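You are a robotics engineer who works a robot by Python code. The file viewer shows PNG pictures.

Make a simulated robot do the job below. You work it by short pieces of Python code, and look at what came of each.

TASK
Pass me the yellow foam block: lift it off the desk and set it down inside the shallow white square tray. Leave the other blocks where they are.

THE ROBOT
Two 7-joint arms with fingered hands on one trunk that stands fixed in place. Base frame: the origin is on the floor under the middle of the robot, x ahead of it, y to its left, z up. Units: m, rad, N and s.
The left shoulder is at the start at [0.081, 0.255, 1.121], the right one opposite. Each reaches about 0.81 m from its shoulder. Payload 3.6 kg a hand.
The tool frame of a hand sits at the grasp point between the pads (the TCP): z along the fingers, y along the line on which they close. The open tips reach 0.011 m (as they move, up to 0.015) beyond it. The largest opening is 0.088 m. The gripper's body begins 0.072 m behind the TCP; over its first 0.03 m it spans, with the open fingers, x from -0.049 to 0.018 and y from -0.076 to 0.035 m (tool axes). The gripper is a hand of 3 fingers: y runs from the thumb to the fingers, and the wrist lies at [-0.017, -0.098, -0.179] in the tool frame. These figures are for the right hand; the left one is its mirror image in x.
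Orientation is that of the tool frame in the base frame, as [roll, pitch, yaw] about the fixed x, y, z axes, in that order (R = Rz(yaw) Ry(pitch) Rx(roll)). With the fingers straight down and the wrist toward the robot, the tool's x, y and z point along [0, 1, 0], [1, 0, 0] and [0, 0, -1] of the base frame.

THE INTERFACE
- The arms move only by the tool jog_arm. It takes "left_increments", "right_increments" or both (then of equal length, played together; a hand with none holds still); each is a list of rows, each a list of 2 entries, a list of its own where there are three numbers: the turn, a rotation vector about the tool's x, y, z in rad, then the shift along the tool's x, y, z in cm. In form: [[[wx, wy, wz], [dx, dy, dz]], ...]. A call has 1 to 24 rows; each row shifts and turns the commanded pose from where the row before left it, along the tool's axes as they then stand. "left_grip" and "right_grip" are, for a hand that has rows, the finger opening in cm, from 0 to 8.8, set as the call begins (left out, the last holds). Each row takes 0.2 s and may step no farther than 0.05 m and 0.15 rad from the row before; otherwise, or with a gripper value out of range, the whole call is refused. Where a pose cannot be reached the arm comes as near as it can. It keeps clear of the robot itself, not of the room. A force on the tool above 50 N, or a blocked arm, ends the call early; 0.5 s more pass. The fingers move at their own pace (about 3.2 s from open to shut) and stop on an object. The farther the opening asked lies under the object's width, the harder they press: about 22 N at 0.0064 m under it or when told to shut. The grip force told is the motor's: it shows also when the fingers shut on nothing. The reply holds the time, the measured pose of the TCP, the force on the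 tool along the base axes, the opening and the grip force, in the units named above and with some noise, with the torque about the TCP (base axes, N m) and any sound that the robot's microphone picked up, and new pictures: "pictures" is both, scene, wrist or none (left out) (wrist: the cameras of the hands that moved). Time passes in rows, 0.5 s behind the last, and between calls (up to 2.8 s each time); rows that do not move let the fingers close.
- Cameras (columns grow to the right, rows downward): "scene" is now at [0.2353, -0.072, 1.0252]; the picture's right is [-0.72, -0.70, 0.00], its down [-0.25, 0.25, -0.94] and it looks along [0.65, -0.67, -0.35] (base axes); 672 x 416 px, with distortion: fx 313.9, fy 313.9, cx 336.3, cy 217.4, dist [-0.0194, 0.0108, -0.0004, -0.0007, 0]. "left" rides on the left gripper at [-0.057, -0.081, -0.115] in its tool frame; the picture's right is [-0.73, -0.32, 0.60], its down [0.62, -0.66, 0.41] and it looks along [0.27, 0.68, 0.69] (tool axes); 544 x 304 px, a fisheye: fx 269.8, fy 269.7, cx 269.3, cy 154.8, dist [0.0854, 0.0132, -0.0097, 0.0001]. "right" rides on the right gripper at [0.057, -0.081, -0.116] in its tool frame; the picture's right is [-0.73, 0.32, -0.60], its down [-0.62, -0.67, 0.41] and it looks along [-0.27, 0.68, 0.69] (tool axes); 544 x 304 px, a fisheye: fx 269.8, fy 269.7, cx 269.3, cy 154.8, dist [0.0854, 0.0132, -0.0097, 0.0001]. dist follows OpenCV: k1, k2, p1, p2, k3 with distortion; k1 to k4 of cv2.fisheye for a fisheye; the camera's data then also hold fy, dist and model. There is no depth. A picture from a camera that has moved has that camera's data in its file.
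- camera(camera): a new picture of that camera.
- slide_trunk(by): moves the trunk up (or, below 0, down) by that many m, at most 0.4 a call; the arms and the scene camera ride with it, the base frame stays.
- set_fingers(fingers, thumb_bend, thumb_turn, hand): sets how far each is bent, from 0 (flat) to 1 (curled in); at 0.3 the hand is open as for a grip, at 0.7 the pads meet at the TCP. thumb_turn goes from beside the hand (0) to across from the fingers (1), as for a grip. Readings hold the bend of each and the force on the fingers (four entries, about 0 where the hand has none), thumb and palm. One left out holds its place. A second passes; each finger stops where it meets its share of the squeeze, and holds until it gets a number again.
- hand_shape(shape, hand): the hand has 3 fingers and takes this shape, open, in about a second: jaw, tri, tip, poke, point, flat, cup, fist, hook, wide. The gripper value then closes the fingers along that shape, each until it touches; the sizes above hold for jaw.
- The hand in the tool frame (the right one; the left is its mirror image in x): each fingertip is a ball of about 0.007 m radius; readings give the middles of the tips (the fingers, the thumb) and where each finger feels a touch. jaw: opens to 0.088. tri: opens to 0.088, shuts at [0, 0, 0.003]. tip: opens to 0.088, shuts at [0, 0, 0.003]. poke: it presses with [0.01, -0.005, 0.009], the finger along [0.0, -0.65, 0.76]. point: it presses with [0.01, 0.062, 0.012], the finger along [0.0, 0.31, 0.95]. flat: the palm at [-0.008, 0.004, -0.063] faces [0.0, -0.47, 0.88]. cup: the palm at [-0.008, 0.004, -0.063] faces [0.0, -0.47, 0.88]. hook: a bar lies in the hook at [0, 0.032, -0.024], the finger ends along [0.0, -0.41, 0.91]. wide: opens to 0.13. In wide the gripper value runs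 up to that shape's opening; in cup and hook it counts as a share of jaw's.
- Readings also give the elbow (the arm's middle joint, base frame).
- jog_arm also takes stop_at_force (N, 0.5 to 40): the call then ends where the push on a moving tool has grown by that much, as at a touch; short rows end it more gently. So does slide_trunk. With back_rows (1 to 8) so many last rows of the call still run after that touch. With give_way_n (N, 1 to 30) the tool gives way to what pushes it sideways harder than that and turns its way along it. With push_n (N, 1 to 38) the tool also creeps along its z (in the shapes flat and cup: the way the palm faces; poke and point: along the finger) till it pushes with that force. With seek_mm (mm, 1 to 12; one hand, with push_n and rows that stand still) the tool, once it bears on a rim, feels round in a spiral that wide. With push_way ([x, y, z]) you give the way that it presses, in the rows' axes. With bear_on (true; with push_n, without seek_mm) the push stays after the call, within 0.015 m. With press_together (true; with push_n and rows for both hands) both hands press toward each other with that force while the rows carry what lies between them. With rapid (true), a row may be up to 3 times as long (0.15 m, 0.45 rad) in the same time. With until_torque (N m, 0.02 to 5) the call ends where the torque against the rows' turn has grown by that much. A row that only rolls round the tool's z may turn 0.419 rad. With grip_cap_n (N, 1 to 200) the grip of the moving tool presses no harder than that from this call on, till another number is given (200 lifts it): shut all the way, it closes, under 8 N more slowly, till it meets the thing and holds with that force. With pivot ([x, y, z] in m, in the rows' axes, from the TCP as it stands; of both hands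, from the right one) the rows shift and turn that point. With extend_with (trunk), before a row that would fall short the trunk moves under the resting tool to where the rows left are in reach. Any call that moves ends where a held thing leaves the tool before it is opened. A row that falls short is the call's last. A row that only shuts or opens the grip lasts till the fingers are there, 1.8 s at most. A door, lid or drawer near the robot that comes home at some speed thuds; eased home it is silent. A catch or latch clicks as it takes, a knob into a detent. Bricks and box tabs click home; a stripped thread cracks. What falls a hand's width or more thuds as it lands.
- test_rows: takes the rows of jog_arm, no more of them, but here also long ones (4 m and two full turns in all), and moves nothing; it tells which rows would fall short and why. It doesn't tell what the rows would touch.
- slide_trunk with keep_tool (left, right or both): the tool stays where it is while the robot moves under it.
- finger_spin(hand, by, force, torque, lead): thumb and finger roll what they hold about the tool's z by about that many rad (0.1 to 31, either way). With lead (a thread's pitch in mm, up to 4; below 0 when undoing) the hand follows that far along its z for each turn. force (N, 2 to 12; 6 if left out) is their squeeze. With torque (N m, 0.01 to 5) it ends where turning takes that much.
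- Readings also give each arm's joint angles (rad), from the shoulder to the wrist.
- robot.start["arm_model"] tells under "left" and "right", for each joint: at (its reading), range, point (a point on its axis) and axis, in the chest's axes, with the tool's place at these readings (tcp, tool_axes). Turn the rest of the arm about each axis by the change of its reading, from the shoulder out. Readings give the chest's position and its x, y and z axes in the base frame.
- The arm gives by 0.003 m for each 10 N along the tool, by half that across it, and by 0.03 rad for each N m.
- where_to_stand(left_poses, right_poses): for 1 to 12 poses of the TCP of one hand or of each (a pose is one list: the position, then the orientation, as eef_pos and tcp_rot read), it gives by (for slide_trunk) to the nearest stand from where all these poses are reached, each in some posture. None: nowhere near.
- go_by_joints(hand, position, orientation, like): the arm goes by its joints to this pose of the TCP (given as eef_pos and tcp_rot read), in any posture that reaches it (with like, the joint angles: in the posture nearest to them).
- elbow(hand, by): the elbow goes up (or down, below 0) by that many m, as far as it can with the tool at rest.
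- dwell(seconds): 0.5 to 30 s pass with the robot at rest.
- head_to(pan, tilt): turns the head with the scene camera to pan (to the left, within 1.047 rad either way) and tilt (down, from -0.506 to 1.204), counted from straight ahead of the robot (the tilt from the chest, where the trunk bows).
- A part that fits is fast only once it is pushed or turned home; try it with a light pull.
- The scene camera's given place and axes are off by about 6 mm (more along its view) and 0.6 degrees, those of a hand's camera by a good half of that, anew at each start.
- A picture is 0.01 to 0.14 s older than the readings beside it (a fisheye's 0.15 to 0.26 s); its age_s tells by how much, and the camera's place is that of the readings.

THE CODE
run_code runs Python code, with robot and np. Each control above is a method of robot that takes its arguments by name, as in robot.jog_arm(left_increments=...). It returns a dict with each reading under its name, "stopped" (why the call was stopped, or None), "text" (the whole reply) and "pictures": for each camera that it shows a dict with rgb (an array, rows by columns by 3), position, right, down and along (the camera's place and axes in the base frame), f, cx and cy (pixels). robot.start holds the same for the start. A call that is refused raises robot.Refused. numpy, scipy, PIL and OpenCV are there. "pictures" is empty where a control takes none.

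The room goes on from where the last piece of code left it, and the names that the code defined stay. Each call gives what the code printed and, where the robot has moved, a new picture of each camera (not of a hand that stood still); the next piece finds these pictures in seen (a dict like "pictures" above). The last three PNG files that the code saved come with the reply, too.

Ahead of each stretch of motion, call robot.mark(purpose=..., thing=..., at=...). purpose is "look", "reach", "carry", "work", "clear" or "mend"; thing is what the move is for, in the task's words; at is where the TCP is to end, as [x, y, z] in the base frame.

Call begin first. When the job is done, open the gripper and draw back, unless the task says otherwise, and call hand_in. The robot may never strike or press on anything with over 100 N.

Request:
begin()

```text
The code runs in /workdir/runs/start0.
clock: 0.0
left_eef_pos: [0.4772, -0.0168, 1.139]
left_tcp_rot: [-3.14, -0.003, 1.573]
left_force: [-0.1, -0.1, -0.2]
left_torque: [0.03, -0.01, 0.02]
left_gripper_width: 0.0875
left_gripper_force: 0.0
left_shape: jaw
left_bend: [0.3, 0.3, 0.97]
left_finger forces: [0.0, 0.0, 0.1, 0.1, 0.0, 0.0]
left_fingertips: [[-0.01, 0.0504, 0.0033], [0.0099, 0.0507, 0.0028], [0.0003, -0.0513, 0.0002]]
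left_joint angles: [1.906, 0.098, -1.098, 1.719, 1.121, -2.016, 1.405]
left_elbow: [0.3883, 0.2599, 1.1877]
right_eef_pos: [0.3685, -0.3863, 0.9744]
right_tcp_rot: [-3.139, -0.002, 1.574]
right_force: [-0.2, 0.0, 0.3]
right_torque: [0.01, 0.01, 0.02]
right_gripper_width: 0.0874
right_gripper_force: 0.0
right_shape: jaw
right_bend: [0.3, 0.3, 0.97]
right_finger forces: [0.0, 0.0, 0.1, 0.0, 0.0, 0.1]
right_fingertips: [[0.0092, 0.0518, 0.0033], [-0.0104, 0.0512, 0.0028], [-0.0001, -0.0513, 0.0004]]
right_joint angles: [-0.045, 1.079, 0.651, 2.517, 1.176, -1.679, 0.581]
right_elbow: [0.0801, -0.5372, 0.9883]
trunk travel left (down, up): [-0.266, 0.492]
chest position: [0.0648, -0.0016, 1.1247]
chest axes: [[0.9867, 0.0002, -0.1623], [0.0, 1.0, 0.0012], [0.1623, -0.0012, 0.9867]]
head pan, tilt: [-0.799, 0.356]
at 0 s; pictures: scene, right, left
```

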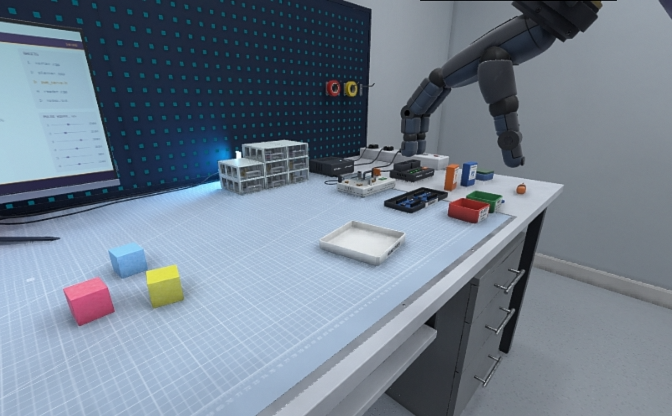

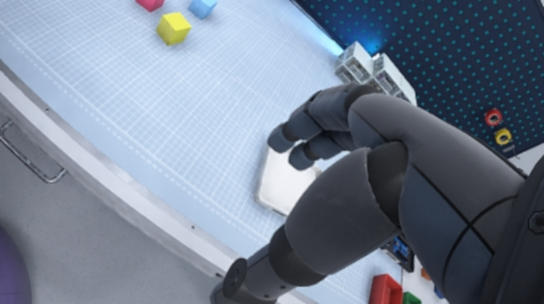

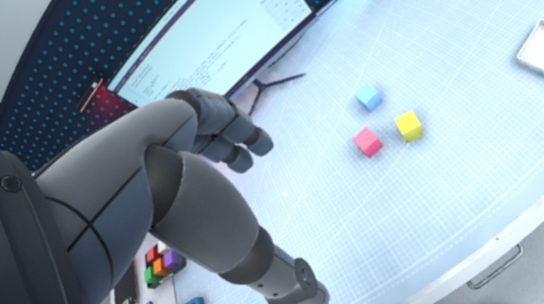

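```python
import cv2
from PIL import Image
S=robot.start
print(S.keys())
P=S['pictures']
for k,v in P.items():
    print(k,{a:(b if a!='rgb' else b.shape) for a,b in v.items()})
def crop(p,box,s,name):
    im=Image.fromarray(p['rgb']).crop(box)
    im=im.resize((im.width*s,im.height*s),Image.BICUBIC); im.save(name)
crop(P['scene'],(50,225,210,335),6,'a.png')
crop(P['scene'],(300,200,420,280),8,'b.png')
crop(P['left'],(335,70,445,170),8,'c.png')
print(S['arm_model'])
```

```text
dict_keys(['stopped', 'text', 'clock', 'left_eef_pos', 'left_tcp_rot', 'left_force', 'left_torque', 'left_gripper_width', 'left_gripper_force', 'left_shape', 'left_bend', 'left_finger forces', 'left_fingertips', 'left_joint angles', 'left_elbow', 'right_eef_pos', 'right_tcp_rot', 'right_force', 'right_torque', 'right_gripper_width', 'right_gripper_force', 'right_shape', 'right_bend', 'right_finger forces', 'right_fingertips', 'right_joint angles', 'right_elbow', 'trunk travel left (down, up)', 'chest position', 'chest axes', 'head pan, tilt', 'pictures', 'arm_model'])
scene {'position': array([ 0.2353, -0.072 ,  1.0252]), 'right': array([-0.7173, -0.6968,  0.0014]), 'down': array([-0.2459,  0.2513, -0.9362]), 'along': array([ 0.652 , -0.6718, -0.3516]), 'f': 313.9, 'cx': 336.3, 'cy': 217.4, 'fy': 313.9, 'dist': array([-0.0194,  0.0108, -0.0004, -0.0007,  0.    ]), 'model': 'radial', 'age_s': 0.025, 'rgb': (416, 672, 3)}
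right {'position': array([ 0.2889, -0.3311,  1.0919]), 'right': array([ 0.322 , -0.7353,  0.5964]), 'down': array([-0.6656, -0.6239, -0.4099]), 'along': array([ 0.6734, -0.265 , -0.6901]), 'f': 269.8, 'cx': 269.3, 'cy': 154.8, 'fy': 269.7, 'dist': array([ 0.0854,  0.0132, -0.0097,  0.0001]), 'model': 'fisheye', 'age_s': 0.258, 'rgb': (304, 544, 3)}
left {'position': array([ 0.3964, -0.0737,  1.2563]), 'right': array([-0.3177, -0.734 , -0.6002]), 'down': array([-0.6654,  0.6236, -0.4103]), 'along': array([ 0.6756,  0.2691, -0.6865]), 'f': 269.8, 'cx': 269.3, 'cy': 154.8, 'fy': 269.7, 'dist': array([ 0.0854,  0.0132, -0.0097,  0.0001]), 'model': 'fisheye', 'age_s': 0.192, 'rgb': (304, 544, 3)}
{'left': {'at': [1.90625, 0.09756, -1.09781, 1.7195, 1.12015, -2.01533, 1.40464], 'range': [[-1.15192, 2.96706], [-0.40143, 2.56563], [-2.56563, 2.56563], [0.03491, 2.51327], [-2.86234, 2.86234], [-2.00713, 2.00713], [-3.00197, 3.00197]], 'point': [[0.0164, 0.188, 0.0002], [0.0164, 0.256, 0.0002], [0.1043, 0.2651, 0.0311], [0.3073, 0.2606, 0.1166], [0.3149, 0.1776, 0.1655], [0.2741, 0.0033, 0.2449], [0.314, 0.0033, 0.207]], 'axis': [[-0.0002, -1.0, 0.0012], [-0.3321, 0.0012, 0.9433], [-0.9388, -0.0976, -0.3304], [0.3373, -0.4545, -0.8244], [0.2081, 0.8901, -0.4056], [-0.6795, -0.1667, -0.7145], [-0.7247, 0.0002, 0.6891]], 'slides': [False, False, False, False, False, False, False], 'tcp': [0.4, -0.0136, 0.0845], 'tool_axes': [[-0.0007, 1.0, -0.0011], [0.9865, 0.0009, 0.164], [0.164, -0.001, -0.9865]]}, 'right': {'at': [-0.04608, 1.07792, 0.65048, 2.51676, 1.17688, -1.67866, 0.58172], 'range': [[-1.15192, 2.96706], [-0.40143, 2.56563], [-2.56563, 2.56563], [0.03491, 2.51327], [-2.86234, 2.86234], [-2.00713, 2.00713], [-3.00197, 3.00197]], 'point': [[0.0164, -0.1852, 0.0007], [0.0163,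 -0.2532, 0.0008], [0.0144, -0.3357, -0.0434], [0.0338, -0.5366, -0.1318], [0.0984, -0.5079, -0.0659], [0.1954, -0.4007, 0.0662], [0.2351, -0.4006, 0.0282]], 'axis': [[-0.0002, -1.0, 0.0012], [-0.9991, 0.0003, 0.0429], [-0.0205, -0.8816, -0.4716], [-0.575, -0.3755, 0.7269], [0.4951, 0.5477, 0.6745], [0.3808, -0.8346, 0.3981], [0.7232, 0.0005, -0.6907]], 'slides': [False, False, False, False, False, False, False], 'tcp': [0.3208, -0.3839, -0.0946], 'tool_axes': [[-0.0016, 1.0, -0.001], [0.9868, 0.0017, 0.1619], [0.1619, -0.0007, -0.9868]]}}
at 0 s; pictures: a.png, b.png, c.png
```

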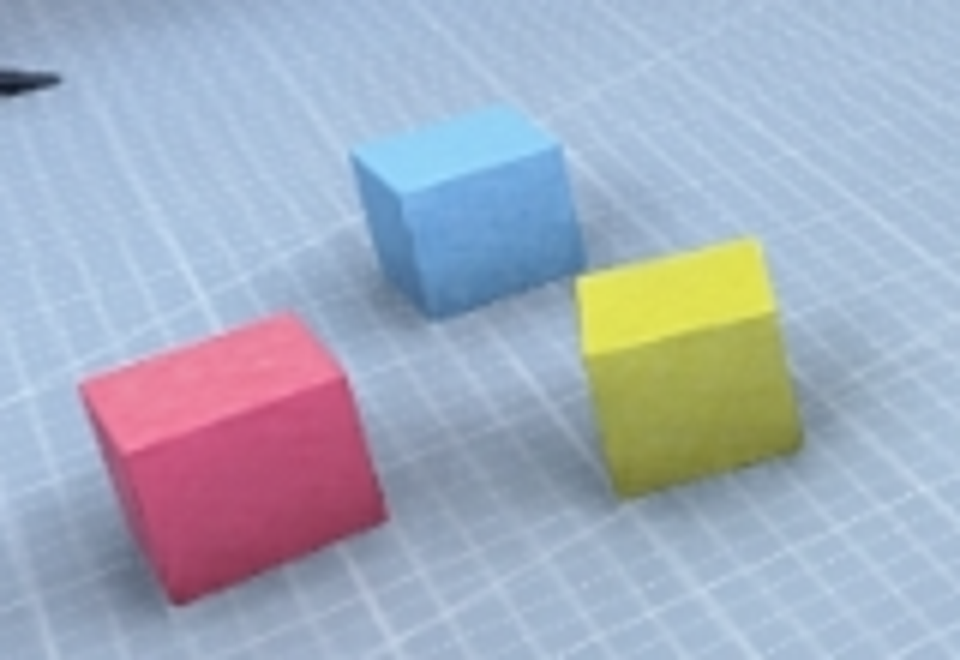

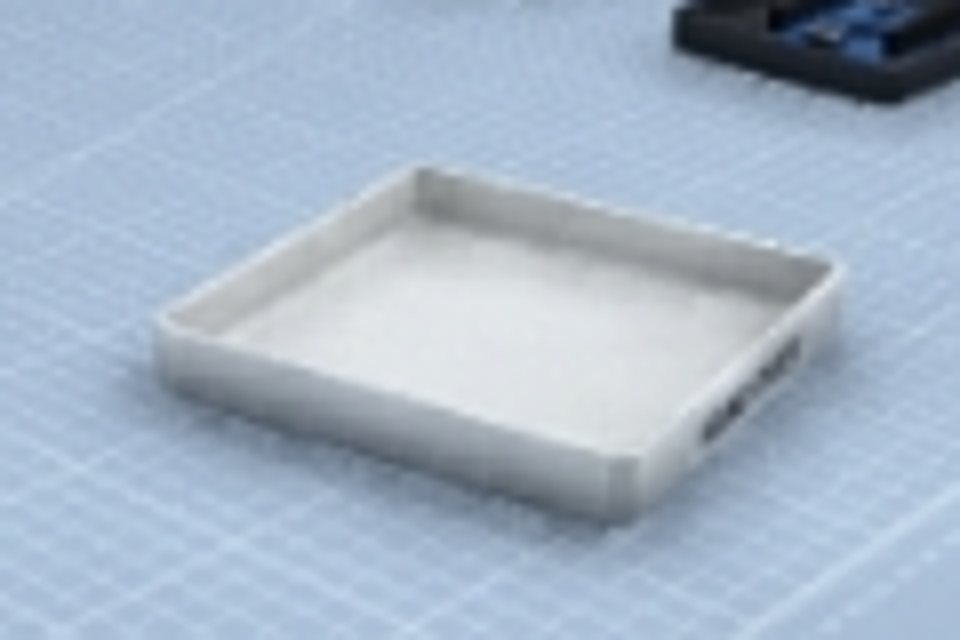

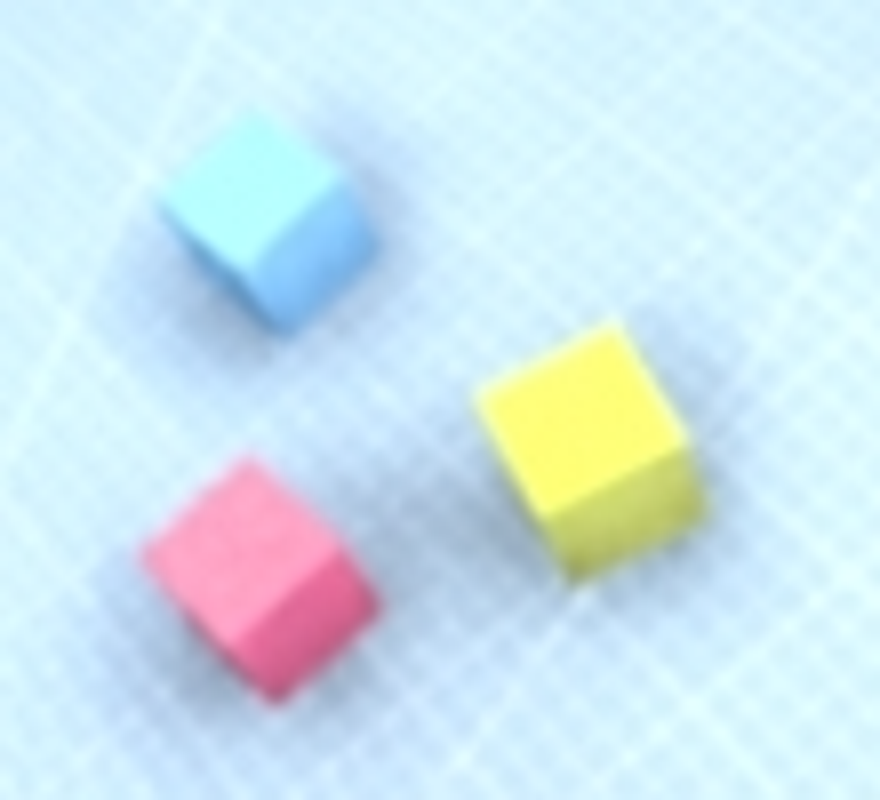

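```python
def ray(p,uv):
    K=np.array([[p['f'],0,p['cx']],[0,p['fy'],p['cy']],[0,0,1]])
    pt=np.array([[uv]],float)
    if p['model']=='fisheye': n=cv2.fisheye.undistortPoints(pt,K,np.array(p['dist']))[0,0]
    else: n=cv2.undistortPoints(pt,K,np.array(p['dist']))[0,0]
    d=n[0]*p['right']+n[1]*p['down']+p['along']
    return np.array(p['position']),d/np.linalg.norm(d)
def proj(p,X):
    K=np.array([[p['f'],0,p['cx']],[0,p['fy'],p['cy']],[0,0,1]])
    X=np.atleast_2d(X)-p['position']
    c=np.stack([X@p['right'],X@p['down'],X@p['along']],1)[:,None,:]
    if p['model']=='fisheye': r=cv2.fisheye.projectPoints(c,np.zeros(3),np.zeros(3),K,np.array(p['dist']))[0]
    else: r=cv2.projectPoints(c,np.zeros(3),np.zeros(3),K,np.array(p['dist']))[0]
    return r[:,0,:]
def tri(rs):
    A=np.zeros((3,3));b=np.zeros(3)
    for o,d in rs:
        M=np.eye(3)-np.outer(d,d);A+=M;b+=M@o
    X=np.linalg.solve(A,b)
    return X,[np.linalg.norm(np.cross(X-o,d)) for o,d in rs]
def onz(p,uv,z):
    o,d=ray(p,uv); return o+d*(z-o[2])/d[2]
def U(box,s,xy): return (box[0]+(xy[0]+.5)/s-.5, box[1]+(xy[1]+.5)/s-.5)
np.set_printoptions(precision=4,suppress=True)
sa=lambda xy:U((50,225),6,xy); lc=lambda xy:U((335,70),8,xy); sb=lambda xy:U((300,200),8,xy)
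pairs={'y_nl':((587,356),(544,516)),'y_nr':((777,314),(692,441)),'y_fr':((757,237),(617,321)),'y_fl':((576,278),(472,397)),'y_bl':((620,498),(574,588)),'y_br':((805,447),(711,516)),
'p_nl':((129,455),(232,652)),'p_nr':((346,376),(342,543)),'p_fr':((290,311),(248,452)),'p_fl':((79,385),(138,556)),'p_bl':((175,605),(277,710)),'p_br':((389,517),(385,604)),
'b_nl':((403,196),(252,270)),'b_nr':((563,146),(344,180)),'b_fr':((505,103),(254,108)),'b_fl':((350,150),(160,198)),'b_bl':((433,320),(289,338)),'b_br':((587,264),(380,245))}
for k,(a,b) in pairs.items():
    print(k,*tri([ray(P['scene'],sa(a)),ray(P['left'],lc(b))]))
crop(P['right'],(125,0,225,60),9,'a.png')
crop(P['right'],(240,130,340,230),8,'b.png')
crop(P['left'],(494,10,544,90),8,'c.png')
```

```text
y_nl [ 0.6636 -0.1536  0.7964] [np.float64(4.052903147373033e-05), np.float64(4.052903147373015e-05)]
y_nr [ 0.6547 -0.1911  0.7947] [np.float64(0.0002973695599598043), np.float64(0.0002973695599598135)]
y_fr [ 0.6923 -0.2004  0.7965] [np.float64(0.00010207446928499372), np.float64(0.00010207446928492665)]
y_fl [ 0.7023 -0.1622  0.7965] [np.float64(0.0004137613194003041), np.float64(0.0004137613194001965)]
y_bl [ 0.664  -0.1531  0.7586] [np.float64(0.000125769304780658), np.float64(0.0001257693047806037)]
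y_br [ 0.6559 -0.1909  0.7574] [np.float64(0.000435450465633275), np.float64(0.0004354504656332675)]
p_nl [ 0.6887 -0.0762  0.7969] [np.float64(0.0003113138573822942), np.float64(0.000311313857382278)]
p_nr [ 0.6942 -0.1141  0.7954] [np.float64(0.0003094744759078498), np.float64(0.0003094744759078874)]
p_fr [ 0.7329 -0.1115  0.7965] [np.float64(1.6952611461558188e-05), np.float64(1.695261146157244e-05)]
p_fl [ 0.7298 -0.0729  0.7961] [np.float64(0.00018306280728484317), np.float64(0.0001830628072848238)]
p_bl [ 0.6901 -0.0756  0.7594] [np.float64(0.00014772357247876884), np.float64(0.00014772357247879993)]
p_br [ 0.6959 -0.1148  0.7573] [np.float64(0.00011530922656834063), np.float64(0.0001153092265683701)]
b_nl [ 0.7778 -0.1447  0.7974] [np.float64(0.0006274226566158759), np.float64(0.0006274226566159172)]
b_nr [ 0.7815 -0.1814  0.7969] [np.float64(0.0009561280428012342), np.float64(0.0009561280428012777)]
b_fr [ 0.8223 -0.1789  0.7976] [np.float64(0.00011572035147671484), np.float64(0.00011572035147682321)]
b_fl [ 0.8197 -0.1414  0.7971] [np.float64(0.0004943183523905203), np.float64(0.0004943183523904716)]
b_bl [ 0.782  -0.1443  0.759 ] [np.float64(0.0006026198899035736), np.float64(0.0006026198899035886)]
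b_br [ 0.7874 -0.1825  0.7579] [np.float64(7.121061293115428e-05), np.float64(7.12106129311636e-05)]
at 0 s; pictures: a.png, b.png, c.png
```

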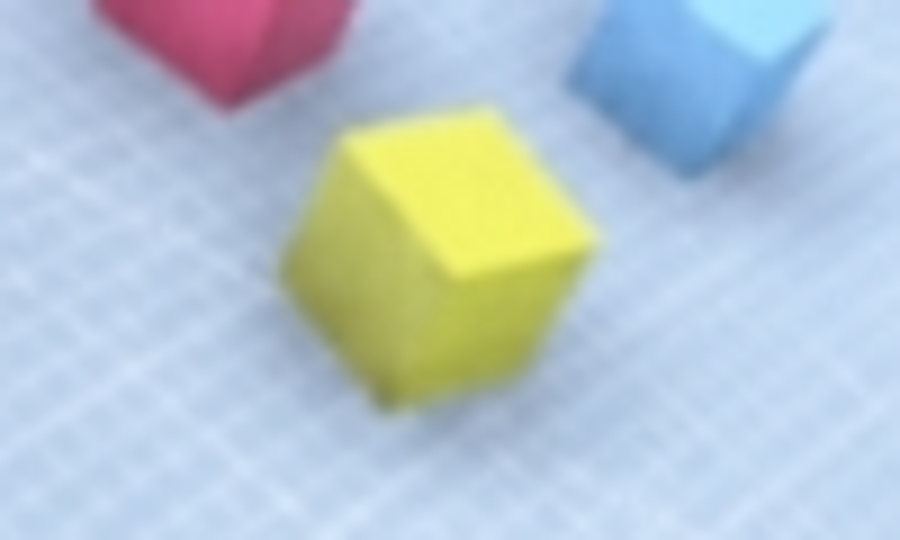

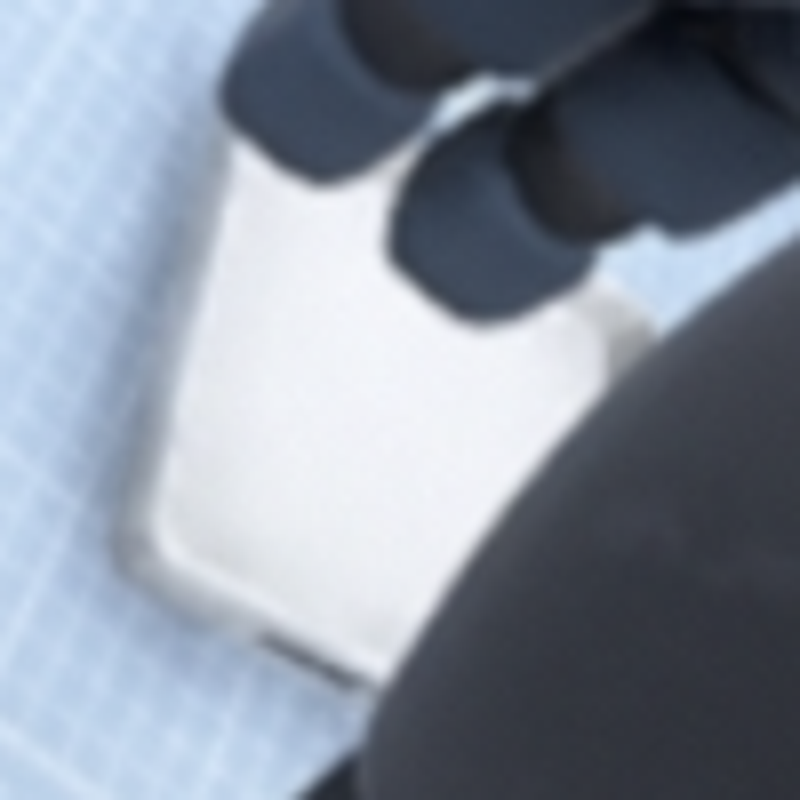

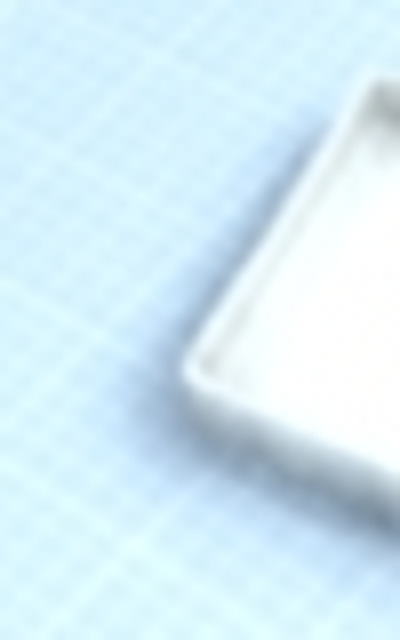

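```python
ra=lambda xy:U((125,0),9,xy); rb=lambda xy:U((240,130),8,xy); lt=lambda xy:U((494,10),8,xy)
rr={'y_nl':(338,137),'y_nr':(455,280),'y_fr':(602,243),'y_fl':(493,105),'y_bl':(277,277),'y_br':(385,415)}
for k,c in rr.items():
    a,b=pairs[k]
    print(k,*tri([ray(P['scene'],sa(a)),ray(P['left'],lc(b)),ray(P['right'],ra(c))]), tri([ray(P['left'],lc(b)),ray(P['right'],ra(c))])[0])
print('tray near-left top',tri([ray(P['scene'],sb((625,460))),ray(P['left'],lt((185,375))),ray(P['right'],rb((160,545)))]))
print('tray far-left top',tri([ray(P['scene'],sb((157,322))),ray(P['left'],lt((368,72)))]))
print('tray near-left bot',tri([ray(P['scene'],sb((622,525))),ray(P['right'],rb((115,560)))]))
for z in (0.775,0.78):
    C=np.array([onz(P['scene'],sb(x),z) for x in [(628,462),(152,322),(420,163),(850,263)]])
    print(C,C.mean(0),np.linalg.norm(C-np.roll(C,1,0),axis=1))
```

```text
y_nl [ 0.6664 -0.1547  0.7948] [np.float64(0.0005983498244267204), np.float64(0.0017591833245470688), np.float64(0.0019421286069533413)] [ 0.666  -0.1551  0.7952]
y_nr [ 0.6577 -0.1926  0.7931] [np.float64(0.0008808377390022809), np.float64(0.0019253127830115998), np.float64(0.002230645670683949)] [ 0.6569 -0.1931  0.794 ]
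y_fr [ 0.6959 -0.2021  0.7943] [np.float64(0.000646608429229095), np.float64(0.002043827316139633), np.float64(0.002088903044220828)] [ 0.6956 -0.2024  0.7943]
y_fl [ 0.7062 -0.1637  0.7947] [np.float64(0.0003321324515973734), np.float64(0.002533271948978069), np.float64(0.002735033886141502)] [ 0.7058 -0.1639  0.7951]
y_bl [ 0.6675 -0.1545  0.7563] [np.float64(0.0005372319230273357), np.float64(0.002158038496810897), np.float64(0.0023039089511392033)] [ 0.6671 -0.1548  0.7566]
y_br [ 0.6588 -0.1923  0.7552] [np.float64(0.0002859376849254661), np.float64(0.0019307825537086866), np.float64(0.001796078960353524)] [ 0.6589 -0.1924  0.7548]
tray near-left top (array([ 0.6043, -0.5086,  0.712 ]), [np.float64(0.047014083157207134), np.float64(0.0680543791358408), np.float64(0.035969328877481624)])
tray far-left top (array([ 0.6647, -0.507 ,  0.7733]), [np.float64(0.04032950233641693), np.float64(0.04032950233641694)])
tray near-left bot (array([ 0.5215, -0.4708,  0.7532]), [np.float64(0.00033222729805455845), np.float64(0.0003322272980545812)])
[[ 0.5145 -0.4615  0.775 ]
 [ 0.6388 -0.4393  0.775 ]
 [ 0.6631 -0.563   0.775 ]
 [ 0.5391 -0.5862  0.775 ]] [ 0.5889 -0.5125  0.775 ] [0.1271 0.1262 0.1261 0.1261]
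[[ 0.5089 -0.4537  0.78  ]
 [ 0.6307 -0.432   0.78  ]
 [ 0.6545 -0.5532  0.78  ]
 [ 0.533  -0.5759  0.78  ]] [ 0.5818 -0.5037  0.78  ] [0.1245 0.1237 0.1235 0.1236]
at 0 s; pictures: none, as the robot has not moved
```

```python
for x in [(185,375),(368,72)]:
    print(lt(x),onz(P['left'],lt(x),0.773))
print(onz(P['right'],rb((160,545)),0.773))
C=np.array([onz(P['scene'],sb(x),0.773) for x in [(628,462),(152,322),(420,163),(850,263)]])
print(proj(P['left'],C),proj(P['right'],C))
for k,n in (('left','a.png'),('right','b.png'),('scene','c.png')):
    im=Image.fromarray(P[k]['rgb']); im.resize((im.width*2,im.height*2),Image.BICUBIC).save(n)
```

```text
(516.6875, 56.4375) [ 0.6391 -0.4403  0.773 ]
(539.5625, 18.5625) [ 0.6643 -0.5608  0.773 ]
[ 0.5166 -0.4698  0.773 ]
[[576.3907  83.2522]
 [516.0843  55.1257]
 [540.186   16.5988]
 [597.2089  38.8491]] [[257.0838 195.6845]
 [272.2067 135.476 ]
 [321.463  167.9991]
 [316.1747 226.0318]]
at 0 s; pictures: a.png, b.png, c.png
```

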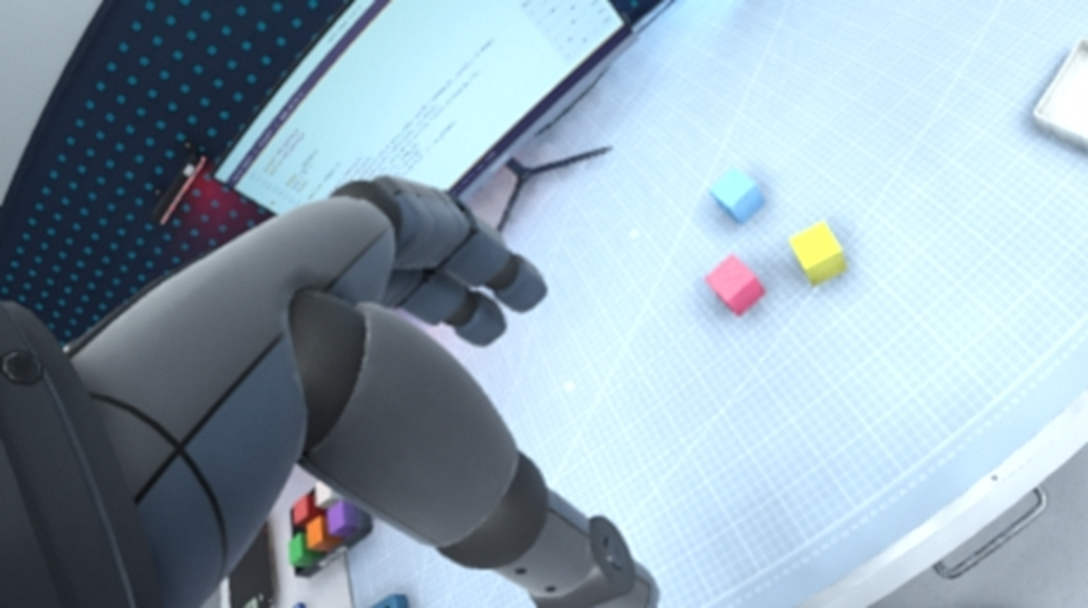

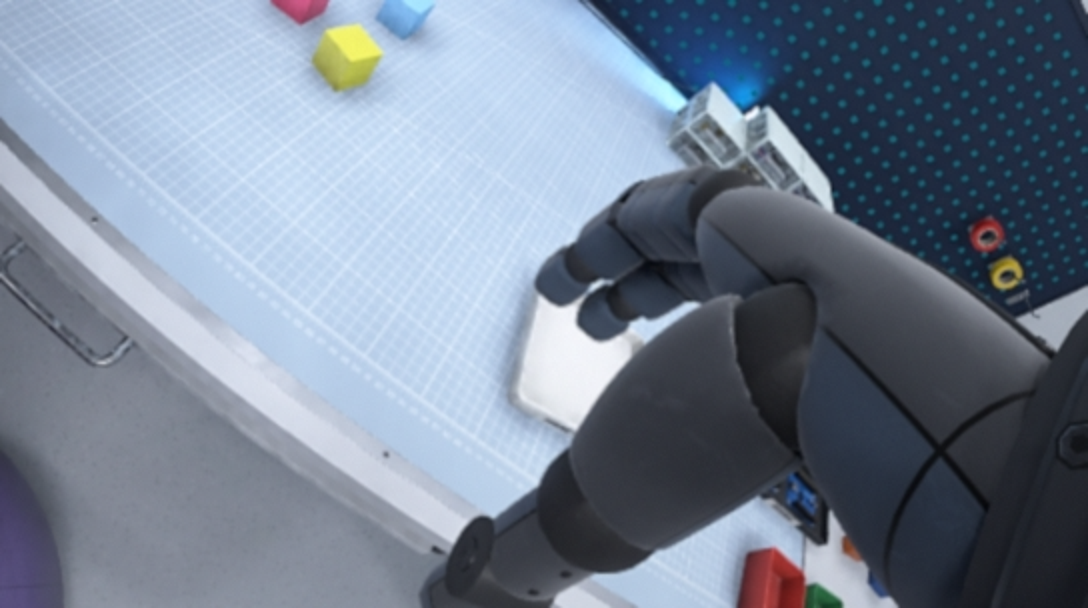

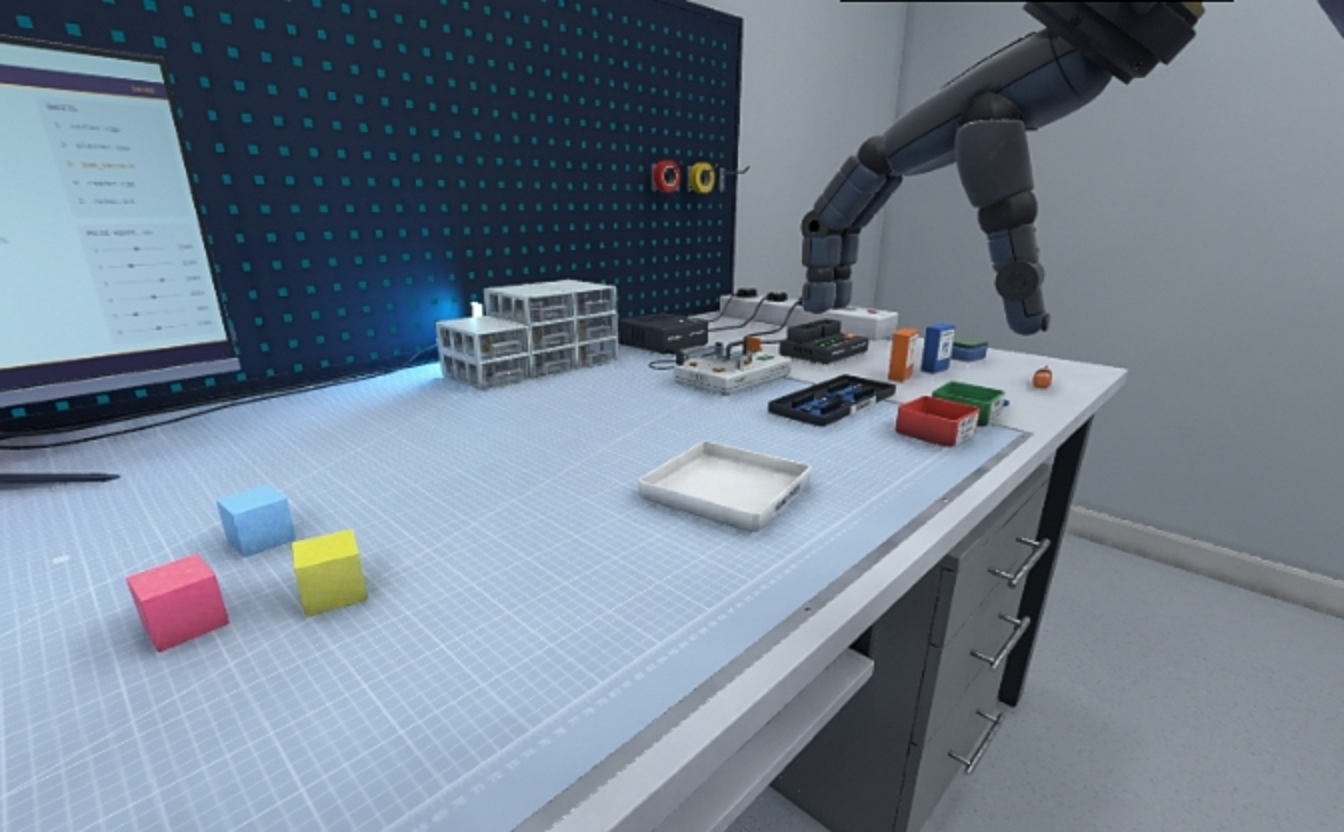

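```python
from scipy.spatial.transform import Rotation as Rot, Slerp
def pose(r): return np.array(r['right_eef_pos'],float),Rot.from_euler('xyz',r['right_tcp_rot'])
def down(yawdeg): return Rot.from_euler('xyz',[np.pi,0,np.pi/2+np.radians(yawdeg)])
def bez(ctrl,n,ease=True):
    ctrl=np.array(ctrl,float); from math import comb
    t=np.linspace(0,1,400)[:,None]; m=len(ctrl)-1
    B=sum(comb(m,i)*t**i*(1-t)**(m-i)*ctrl[i] for i in range(m+1))
    s=np.r_[0,np.cumsum(np.linalg.norm(np.diff(B,axis=0),axis=1))]
    u=np.arange(1,n+1)/n
    if ease: u=0.3*u+0.7*(3*u**2-2*u**3)
    return np.stack([np.interp(u*s[-1],s,B[:,k]) for k in range(3)],1),u
def rows(p0,R0,pts,u,R1):
    sl=Slerp([0,1],Rot.concatenate([R0,R1])); out=[];p,R=p0,R0
    for q,a in zip(pts,u):
        Rn=sl(min(1,a))
        out.append([(R.inv()*Rn).as_rotvec().tolist(),(R.inv().apply(q-p)*100).tolist()])
        p,R=q,Rn
    return out
p0,R0=pose(S)
Rg=down(-13.3)
G=np.array([0.6815,-0.178,0.779]); T=np.array([0.591,-0.516,0.783])
pre=G+[0,0,0.075]
pts,u=bez([p0,p0*0.25+0.75*np.array([pre[0],pre[1],0.96]),pre],15)
rw=rows(p0,R0,pts,u,Rg)
print(max(np.linalg.norm(r[1]) for r in rw))
extra=rows(pre,Rg,[G,G+[0,0,.08],T+[0,0,.08],T,T+[0,0,.1]],[1]*5,Rg)
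print(robot.test_rows(right_increments=rw+extra)['text'])
print(robot.where_to_stand(right_poses=[list(G)+list(Rg.as_euler('xyz')),list(T)+list(Rg.as_euler('xyz'))])['text'])
```

```text
3.640587764281476
every row is in reach
right fingertips at the last pose, as now bent (base frame): [[0.642, -0.518, 0.882], [0.638, -0.537, 0.882], [0.541, -0.504, 0.884]]
by: -0.1
at 0 s; pictures: scene
```

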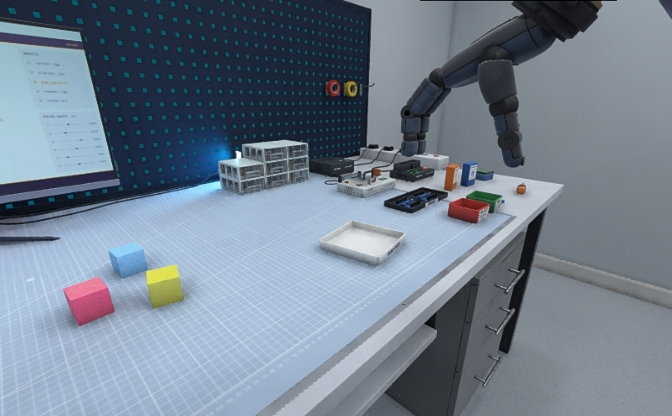

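```python
robot.mark(purpose="reach",thing="yellow foam block",at=G.tolist())
r=robot.jog_arm(right_increments=rw,right_grip=6.8)
print(r['text'])
```

```text
clock: 4.3
left_eef_pos: [0.4792, -0.0161, 1.1397]
left_tcp_rot: [-3.14, -0.003, 1.573]
left_force: [-0.2, 0.0, -0.8]
left_torque: [0.0, 0.06, -0.03]
left_gripper_width: 0.0875
left_gripper_force: 0.1
left_shape: jaw
left_bend: [0.3, 0.3, 0.97]
left_finger forces: [0.0, 0.0, 0.0, 0.0, 0.0, 0.0]
left_fingertips: [[-0.01, 0.0504, 0.0033], [0.0099, 0.0507, 0.0028], [0.0003, -0.0513, 0.0002]]
left_joint angles: [1.906, 0.096, -1.098, 1.723, 1.122, -2.019, 1.407]
left_elbow: [0.3883, 0.2599, 1.1877]
right_eef_pos: [0.6822, -0.1789, 0.855]
right_tcp_rot: [-3.137, 0.002, 1.335]
right_force: [-0.5, 0.7, 0.7]
right_torque: [-0.01, -0.02, -0.02]
right_gripper_width: 0.0693
right_gripper_force: 0.0
right_shape: jaw
right_bend: [0.39, 0.38, 0.98]
right_finger forces: [0.0, 0.0, 0.0, 0.0, 0.1, 0.0]
right_fingertips: [[0.0109, 0.0408, 0.0038], [-0.0104, 0.0412, 0.0027], [-0.0001, -0.0426, 0.0029]]
right_joint angles: [1.15, 0.307, -0.822, 1.307, 0.363, -1.454, 0.86]
right_elbow: [0.3448, -0.327, 0.9717]
right joints allow a turn about the tool's z of: [1.047, -1.571]
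trunk travel left (down, up): [-0.266, 0.492]
chest position: [0.0657, -0.0002, 1.1227]
chest axes: [[0.9866, 0.0001, -0.1632], [0.0, 1.0, 0.0004], [0.1632, -0.0004, 0.9866]]
head pan, tilt: [-0.799, 0.356]
at 4 s; pictures: scene, right
```

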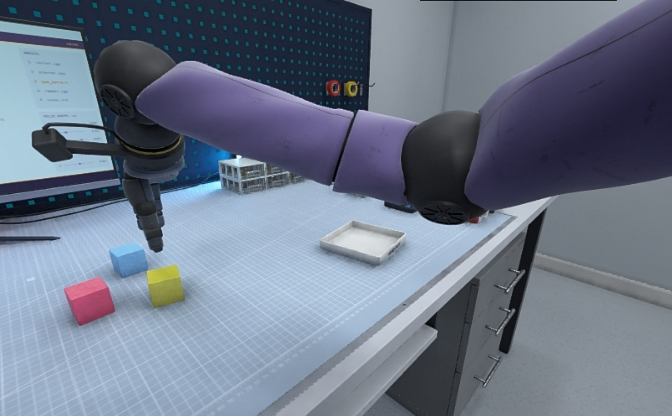

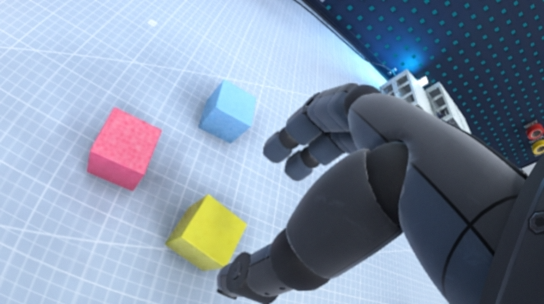

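```python
W=seen['right']; SC=seen['scene']
from PIL import ImageDraw
def cube(c,yaw,a=0.039,ztop=0.794):
    R=Rot.from_euler('z',yaw,degrees=True)
    return np.array([np.r_[c[:2],ztop]+R.apply([sx*a/2,sy*a/2,dz]) for dz in (0,-a) for sx,sy in((-1,1),(-1,-1),(1,-1),(1,1))])
def overlay(p,X,box,s,name):
    im=Image.fromarray(p['rgb']).crop(box); im=im.resize((im.width*s,im.height*s),Image.BICUBIC)
    d=ImageDraw.Draw(im)
    for u_,v_ in proj(p,X):
        x=(u_-box[0]+.5)*s-.5;y=(v_-box[1]+.5)*s-.5
        d.ellipse([x-3,y-3,x+3,y+3],outline='red')
    im.save(name)
p,R=pose(r); tips=p+R.apply(r['right_fingertips'])
overlay(W,np.r_[cube(G,-13.3),tips],(150,180,270,300),8,'a.png')
overlay(SC,np.r_[cube(G,-13.3),tips],(110,200,220,320),8,'b.png')
overlay(W,np.r_[cube(G,-13.3),tips],(190,110,350,304),5,'c.png')
```

```text
at 4 s; pictures: a.png, b.png, c.png
```

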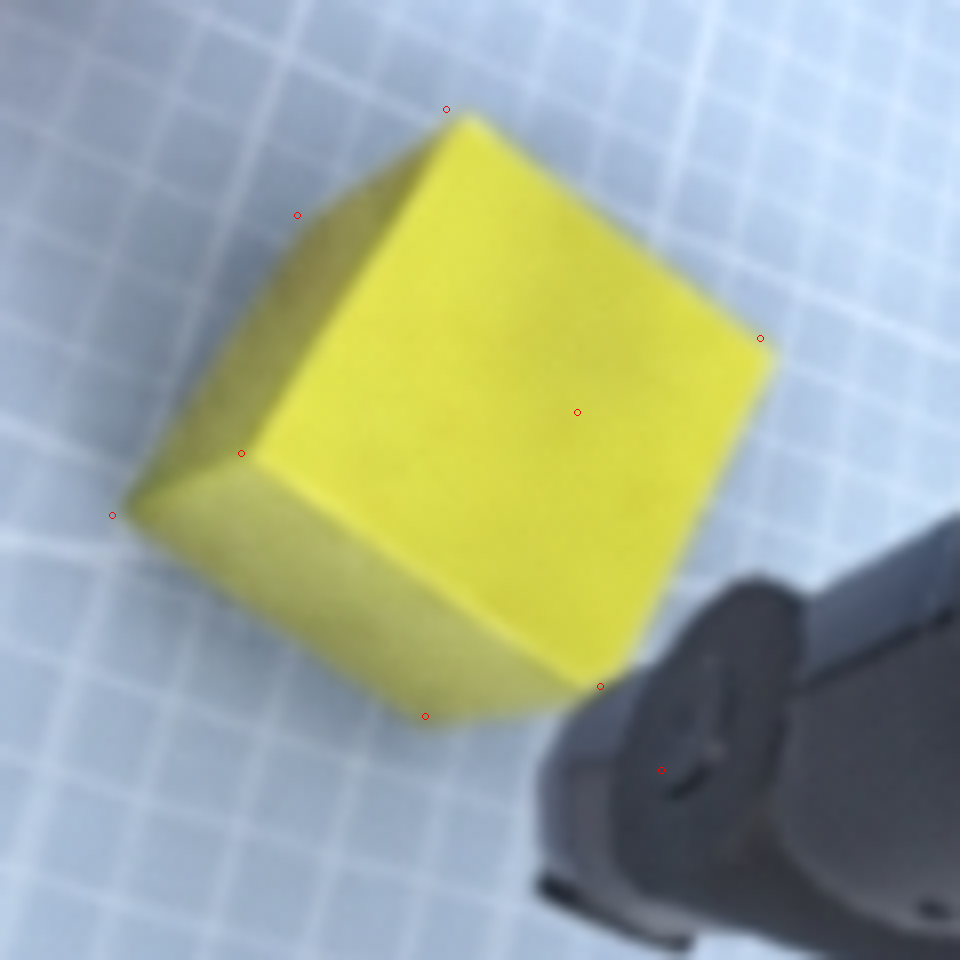

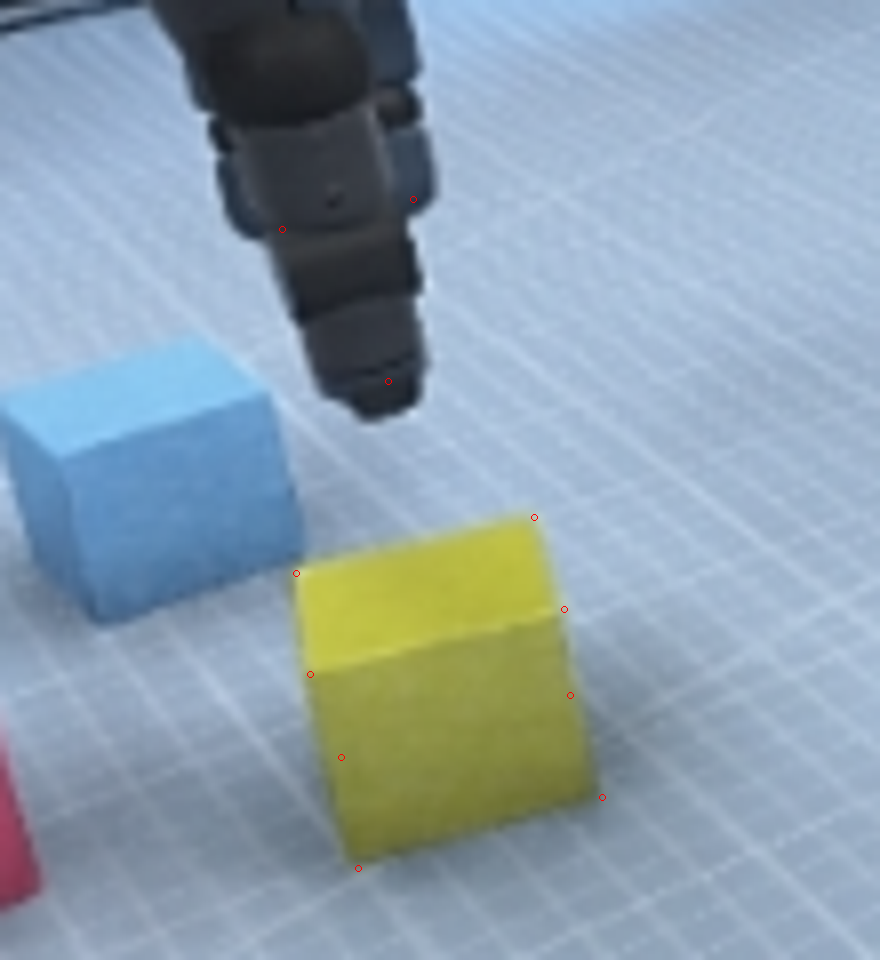

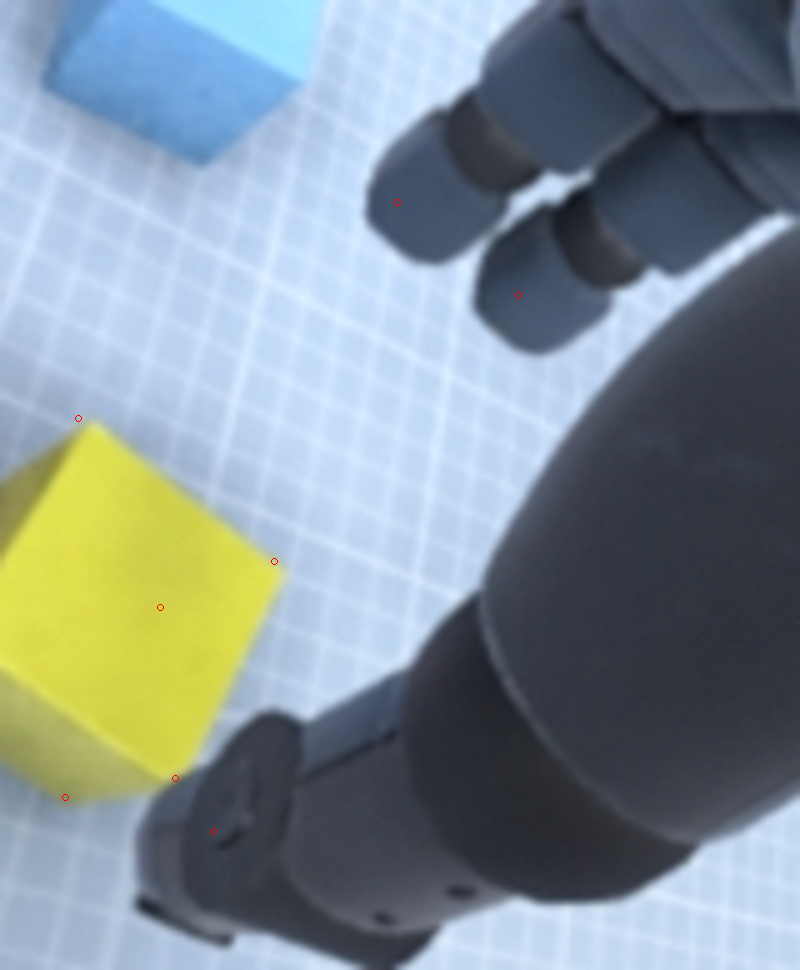

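```python
G=np.array([0.6812,-0.1797,0.778])
p,R=pose(r)
pts,u=bez([p,G],6)
robot.mark(purpose="reach",thing="yellow foam block",at=G.tolist())
r=robot.jog_arm(right_increments=rows(p,R,pts,u,Rg))
def show(r):
    print('stopped',r['stopped'])
    print('\n'.join(l for l in r['text'].split('\n') if not l.startswith(('left','chest','head','trunk'))))
show(r)
Z=[[0,0,0],[0,0,0]]
if r['stopped'] is None and np.linalg.norm(r['right_force'])<4:
    r=robot.jog_arm(right_increments=[Z]*2,right_grip=3.0,grip_cap_n=10)
    show(r)
```

```text
stopped None
clock: 5.9
right_eef_pos: [0.6807, -0.1793, 0.7783]
right_tcp_rot: [3.141, 0.001, 1.338]
right_force: [-0.1, 0.0, -0.5]
right_torque: [-0.04, 0.01, 0.0]
right_gripper_width: 0.0693
right_gripper_force: 0.1
right_shape: jaw
right_bend: [0.39, 0.38, 0.98]
right_finger forces: [0.0, 0.0, 0.0, 0.0, 0.0, 0.0]
right_fingertips: [[0.0109, 0.0408, 0.0038], [-0.0104, 0.0412, 0.0027], [-0.0001, -0.0426, 0.0029]]
right_joint angles: [1.045, 0.284, -0.848, 1.203, 0.288, -1.272, 0.885]
right_elbow: [0.3291, -0.3201, 0.9419]
right joints allow a turn about the tool's z of: [1.047, -1.396]
stopped None
clock: 7.3
right_eef_pos: [0.6806, -0.179, 0.7785]
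right_tcp_rot: [3.141, -0.001, 1.34]
right_force: [0.0, 0.0, -0.1]
right_mean force: [-0.12, -0.01, 0.04]
right_torque: [-0.03, 0.0, 0.0]
right_gripper_width: 0.0347
right_gripper_force: 10.7
right_shape: jaw
right_bend: [0.56, 0.53, 1.0]
right_finger forces: [4.9, 4.6, 0.0, 0.1, 9.6, 0.0]
right_fingertips: [[0.0097, 0.0229, 0.0033], [-0.0099, 0.0225, 0.0031], [-0.0005, -0.027, 0.0033]]
right_touch: [[0.0104, 0.0183, 0.0035], [-0.0103, 0.0179, 0.0031], [-0.0004, -0.0222, 0.0034]]
right_joint angles: [1.045, 0.284, -0.848, 1.203, 0.288, -1.274, 0.885]
right_elbow: [0.3291, -0.3201, 0.9419]
right joints allow a turn about the tool's z of: [1.047, -1.396]
at 7 s; pictures: scene, right
```

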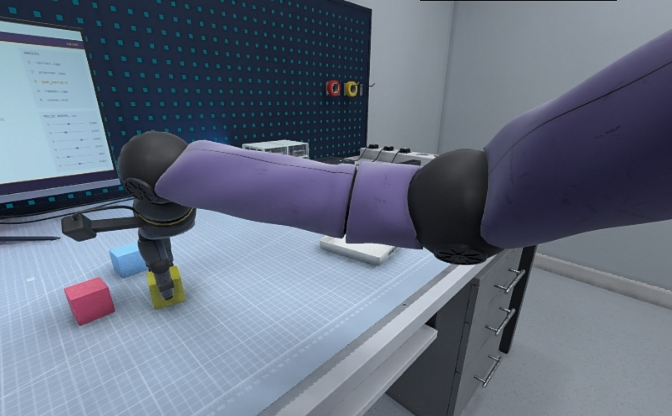

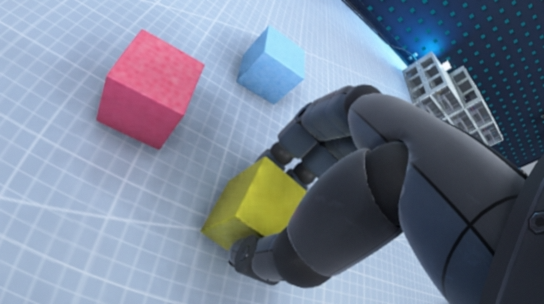

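```python
p,R=pose(r)
T=np.array([0.593,-0.517,0.781])
A=T+[0,0,0.022]
pts,u=bez([p,p+[0,0,0.13],A+[0,0,0.11],A],17)
rw=rows(p,R,pts,u,Rg)
print(pts, max(np.linalg.norm(x[1]) for x in rw))
t=robot.test_rows(right_increments=rw)['text']; print(t)
if 'every row is in reach' in t:
    robot.mark(purpose="carry",thing="yellow foam block",at=T.tolist())
    r=robot.jog_arm(right_increments=rw); show(r)
```

```text
[[ 0.6804 -0.1798  0.7891]
 [ 0.6793 -0.184   0.8045]
 [ 0.6766 -0.1943  0.8224]
 [ 0.6721 -0.2117  0.8397]
 [ 0.6661 -0.235   0.8543]
 [ 0.6589 -0.2627  0.8658]
 [ 0.651  -0.2933  0.874 ]
 [ 0.6426 -0.3256  0.8791]
 [ 0.6341 -0.3586  0.881 ]
 [ 0.6256 -0.3913  0.88  ]
 [ 0.6175 -0.4226  0.8758]
 [ 0.61   -0.4516  0.8685]
 [ 0.6034 -0.4769  0.8579]
 [ 0.5982 -0.497   0.8442]
 [ 0.5948 -0.5102  0.8284]
 [ 0.5933 -0.5159  0.8135]
 [ 0.593  -0.517   0.803 ]] 3.41332168943614
every row is in reach
right fingertips at the last pose, as now bent (base frame): [[0.618, -0.512, 0.801], [0.614, -0.532, 0.801], [0.566, -0.51, 0.8]]
stopped None
clock: 11.7
right_eef_pos: [0.5945, -0.5167, 0.804]
right_tcp_rot: [3.141, -0.001, 1.34]
right_force: [0.5, 0.3, 0.0]
right_torque: [-0.02, -0.01, 0.01]
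right_gripper_width: 0.0344
right_gripper_force: 9.5
right_shape: jaw
right_bend: [0.56, 0.54, 1.0]
right_finger forces: [5.0, 4.8, 0.1, 0.1, 9.7, 0.0]
right_fingertips: [[0.0097, 0.0229, 0.0033], [-0.0099, 0.0225, 0.0031], [-0.0001, -0.0278, 0.0025]]
right_touch: [[0.0104, 0.0173, 0.0026], [-0.0101, 0.0171, 0.0028], [-0.0003, -0.0212, 0.0021]]
right_joint angles: [0.728, 0.99, -0.475, 1.374, 0.843, -1.018, 0.368]
right_elbow: [0.2021, -0.5076, 0.9801]
right joints allow a turn about the tool's z of: [1.92, -1.047]
at 12 s; pictures: scene, right
```

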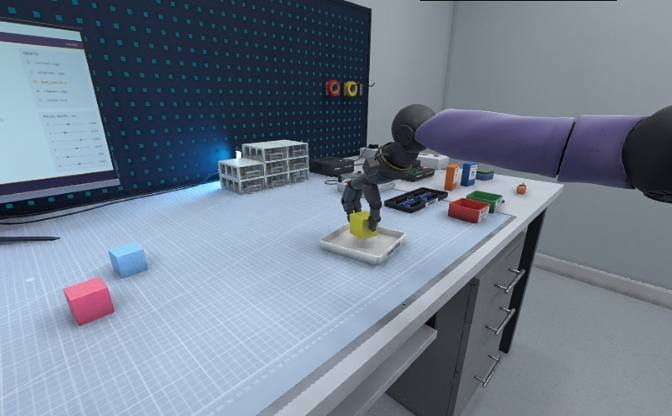

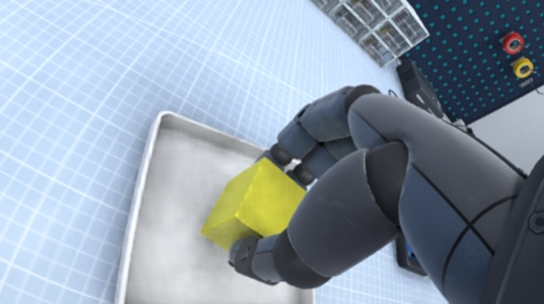

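```python
print(onz(seen['right'],(160,110),0.773))
p,R=pose(r)
zs=[0.799,0.794,0.789,0.7855,0.783,0.781,0.7795,0.778]
pts=np.array([[p[0],p[1],z] for z in zs])
robot.mark(purpose="carry",thing="yellow foam block",at=[p[0],p[1],0.781])
r=robot.jog_arm(right_increments=rows(p,R,pts,[1]*len(zs),R),stop_at_force=2.0); show(r)
```

```text
[ 0.6414 -0.4441  0.773 ]
stopped stopped in row 8 (right hand): the force on the tool changed by as much as was asked; the commanded pose now lies on the row's line, as far along as the tool got
clock: 13.8
right_eef_pos: [0.5941, -0.516, 0.7823]
right_tcp_rot: [-3.141, -0.001, 1.34]
right_force: [-0.9, 0.4, 1.6]
right_torque: [0.02, -0.02, 0.01]
right_gripper_width: 0.0342
right_gripper_force: 9.4
right_shape: jaw
right_bend: [0.56, 0.54, 1.0]
right_finger forces: [5.0, 4.7, 0.1, 0.0, 9.9, 0.0]
right_fingertips: [[0.0097, 0.0229, 0.0033], [-0.0099, 0.0225, 0.0031], [-0.0001, -0.0278, 0.0025]]
right_touch: [[0.0103, 0.0177, 0.0033], [-0.0095, 0.0169, 0.0029], [0.0003, -0.0221, 0.0019]]
right_joint angles: [0.712, 0.96, -0.483, 1.332, 0.826, -0.972, 0.358]
right_elbow: [0.2021, -0.5042, 0.9724]
right joints allow a turn about the tool's z of: [1.92, -1.047]
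stopped in row 8 (right hand): the force on the tool changed by as much as was asked; the commanded pose now lies on the row's line, as far along as the tool got
at 14 s; pictures: scene, right
```

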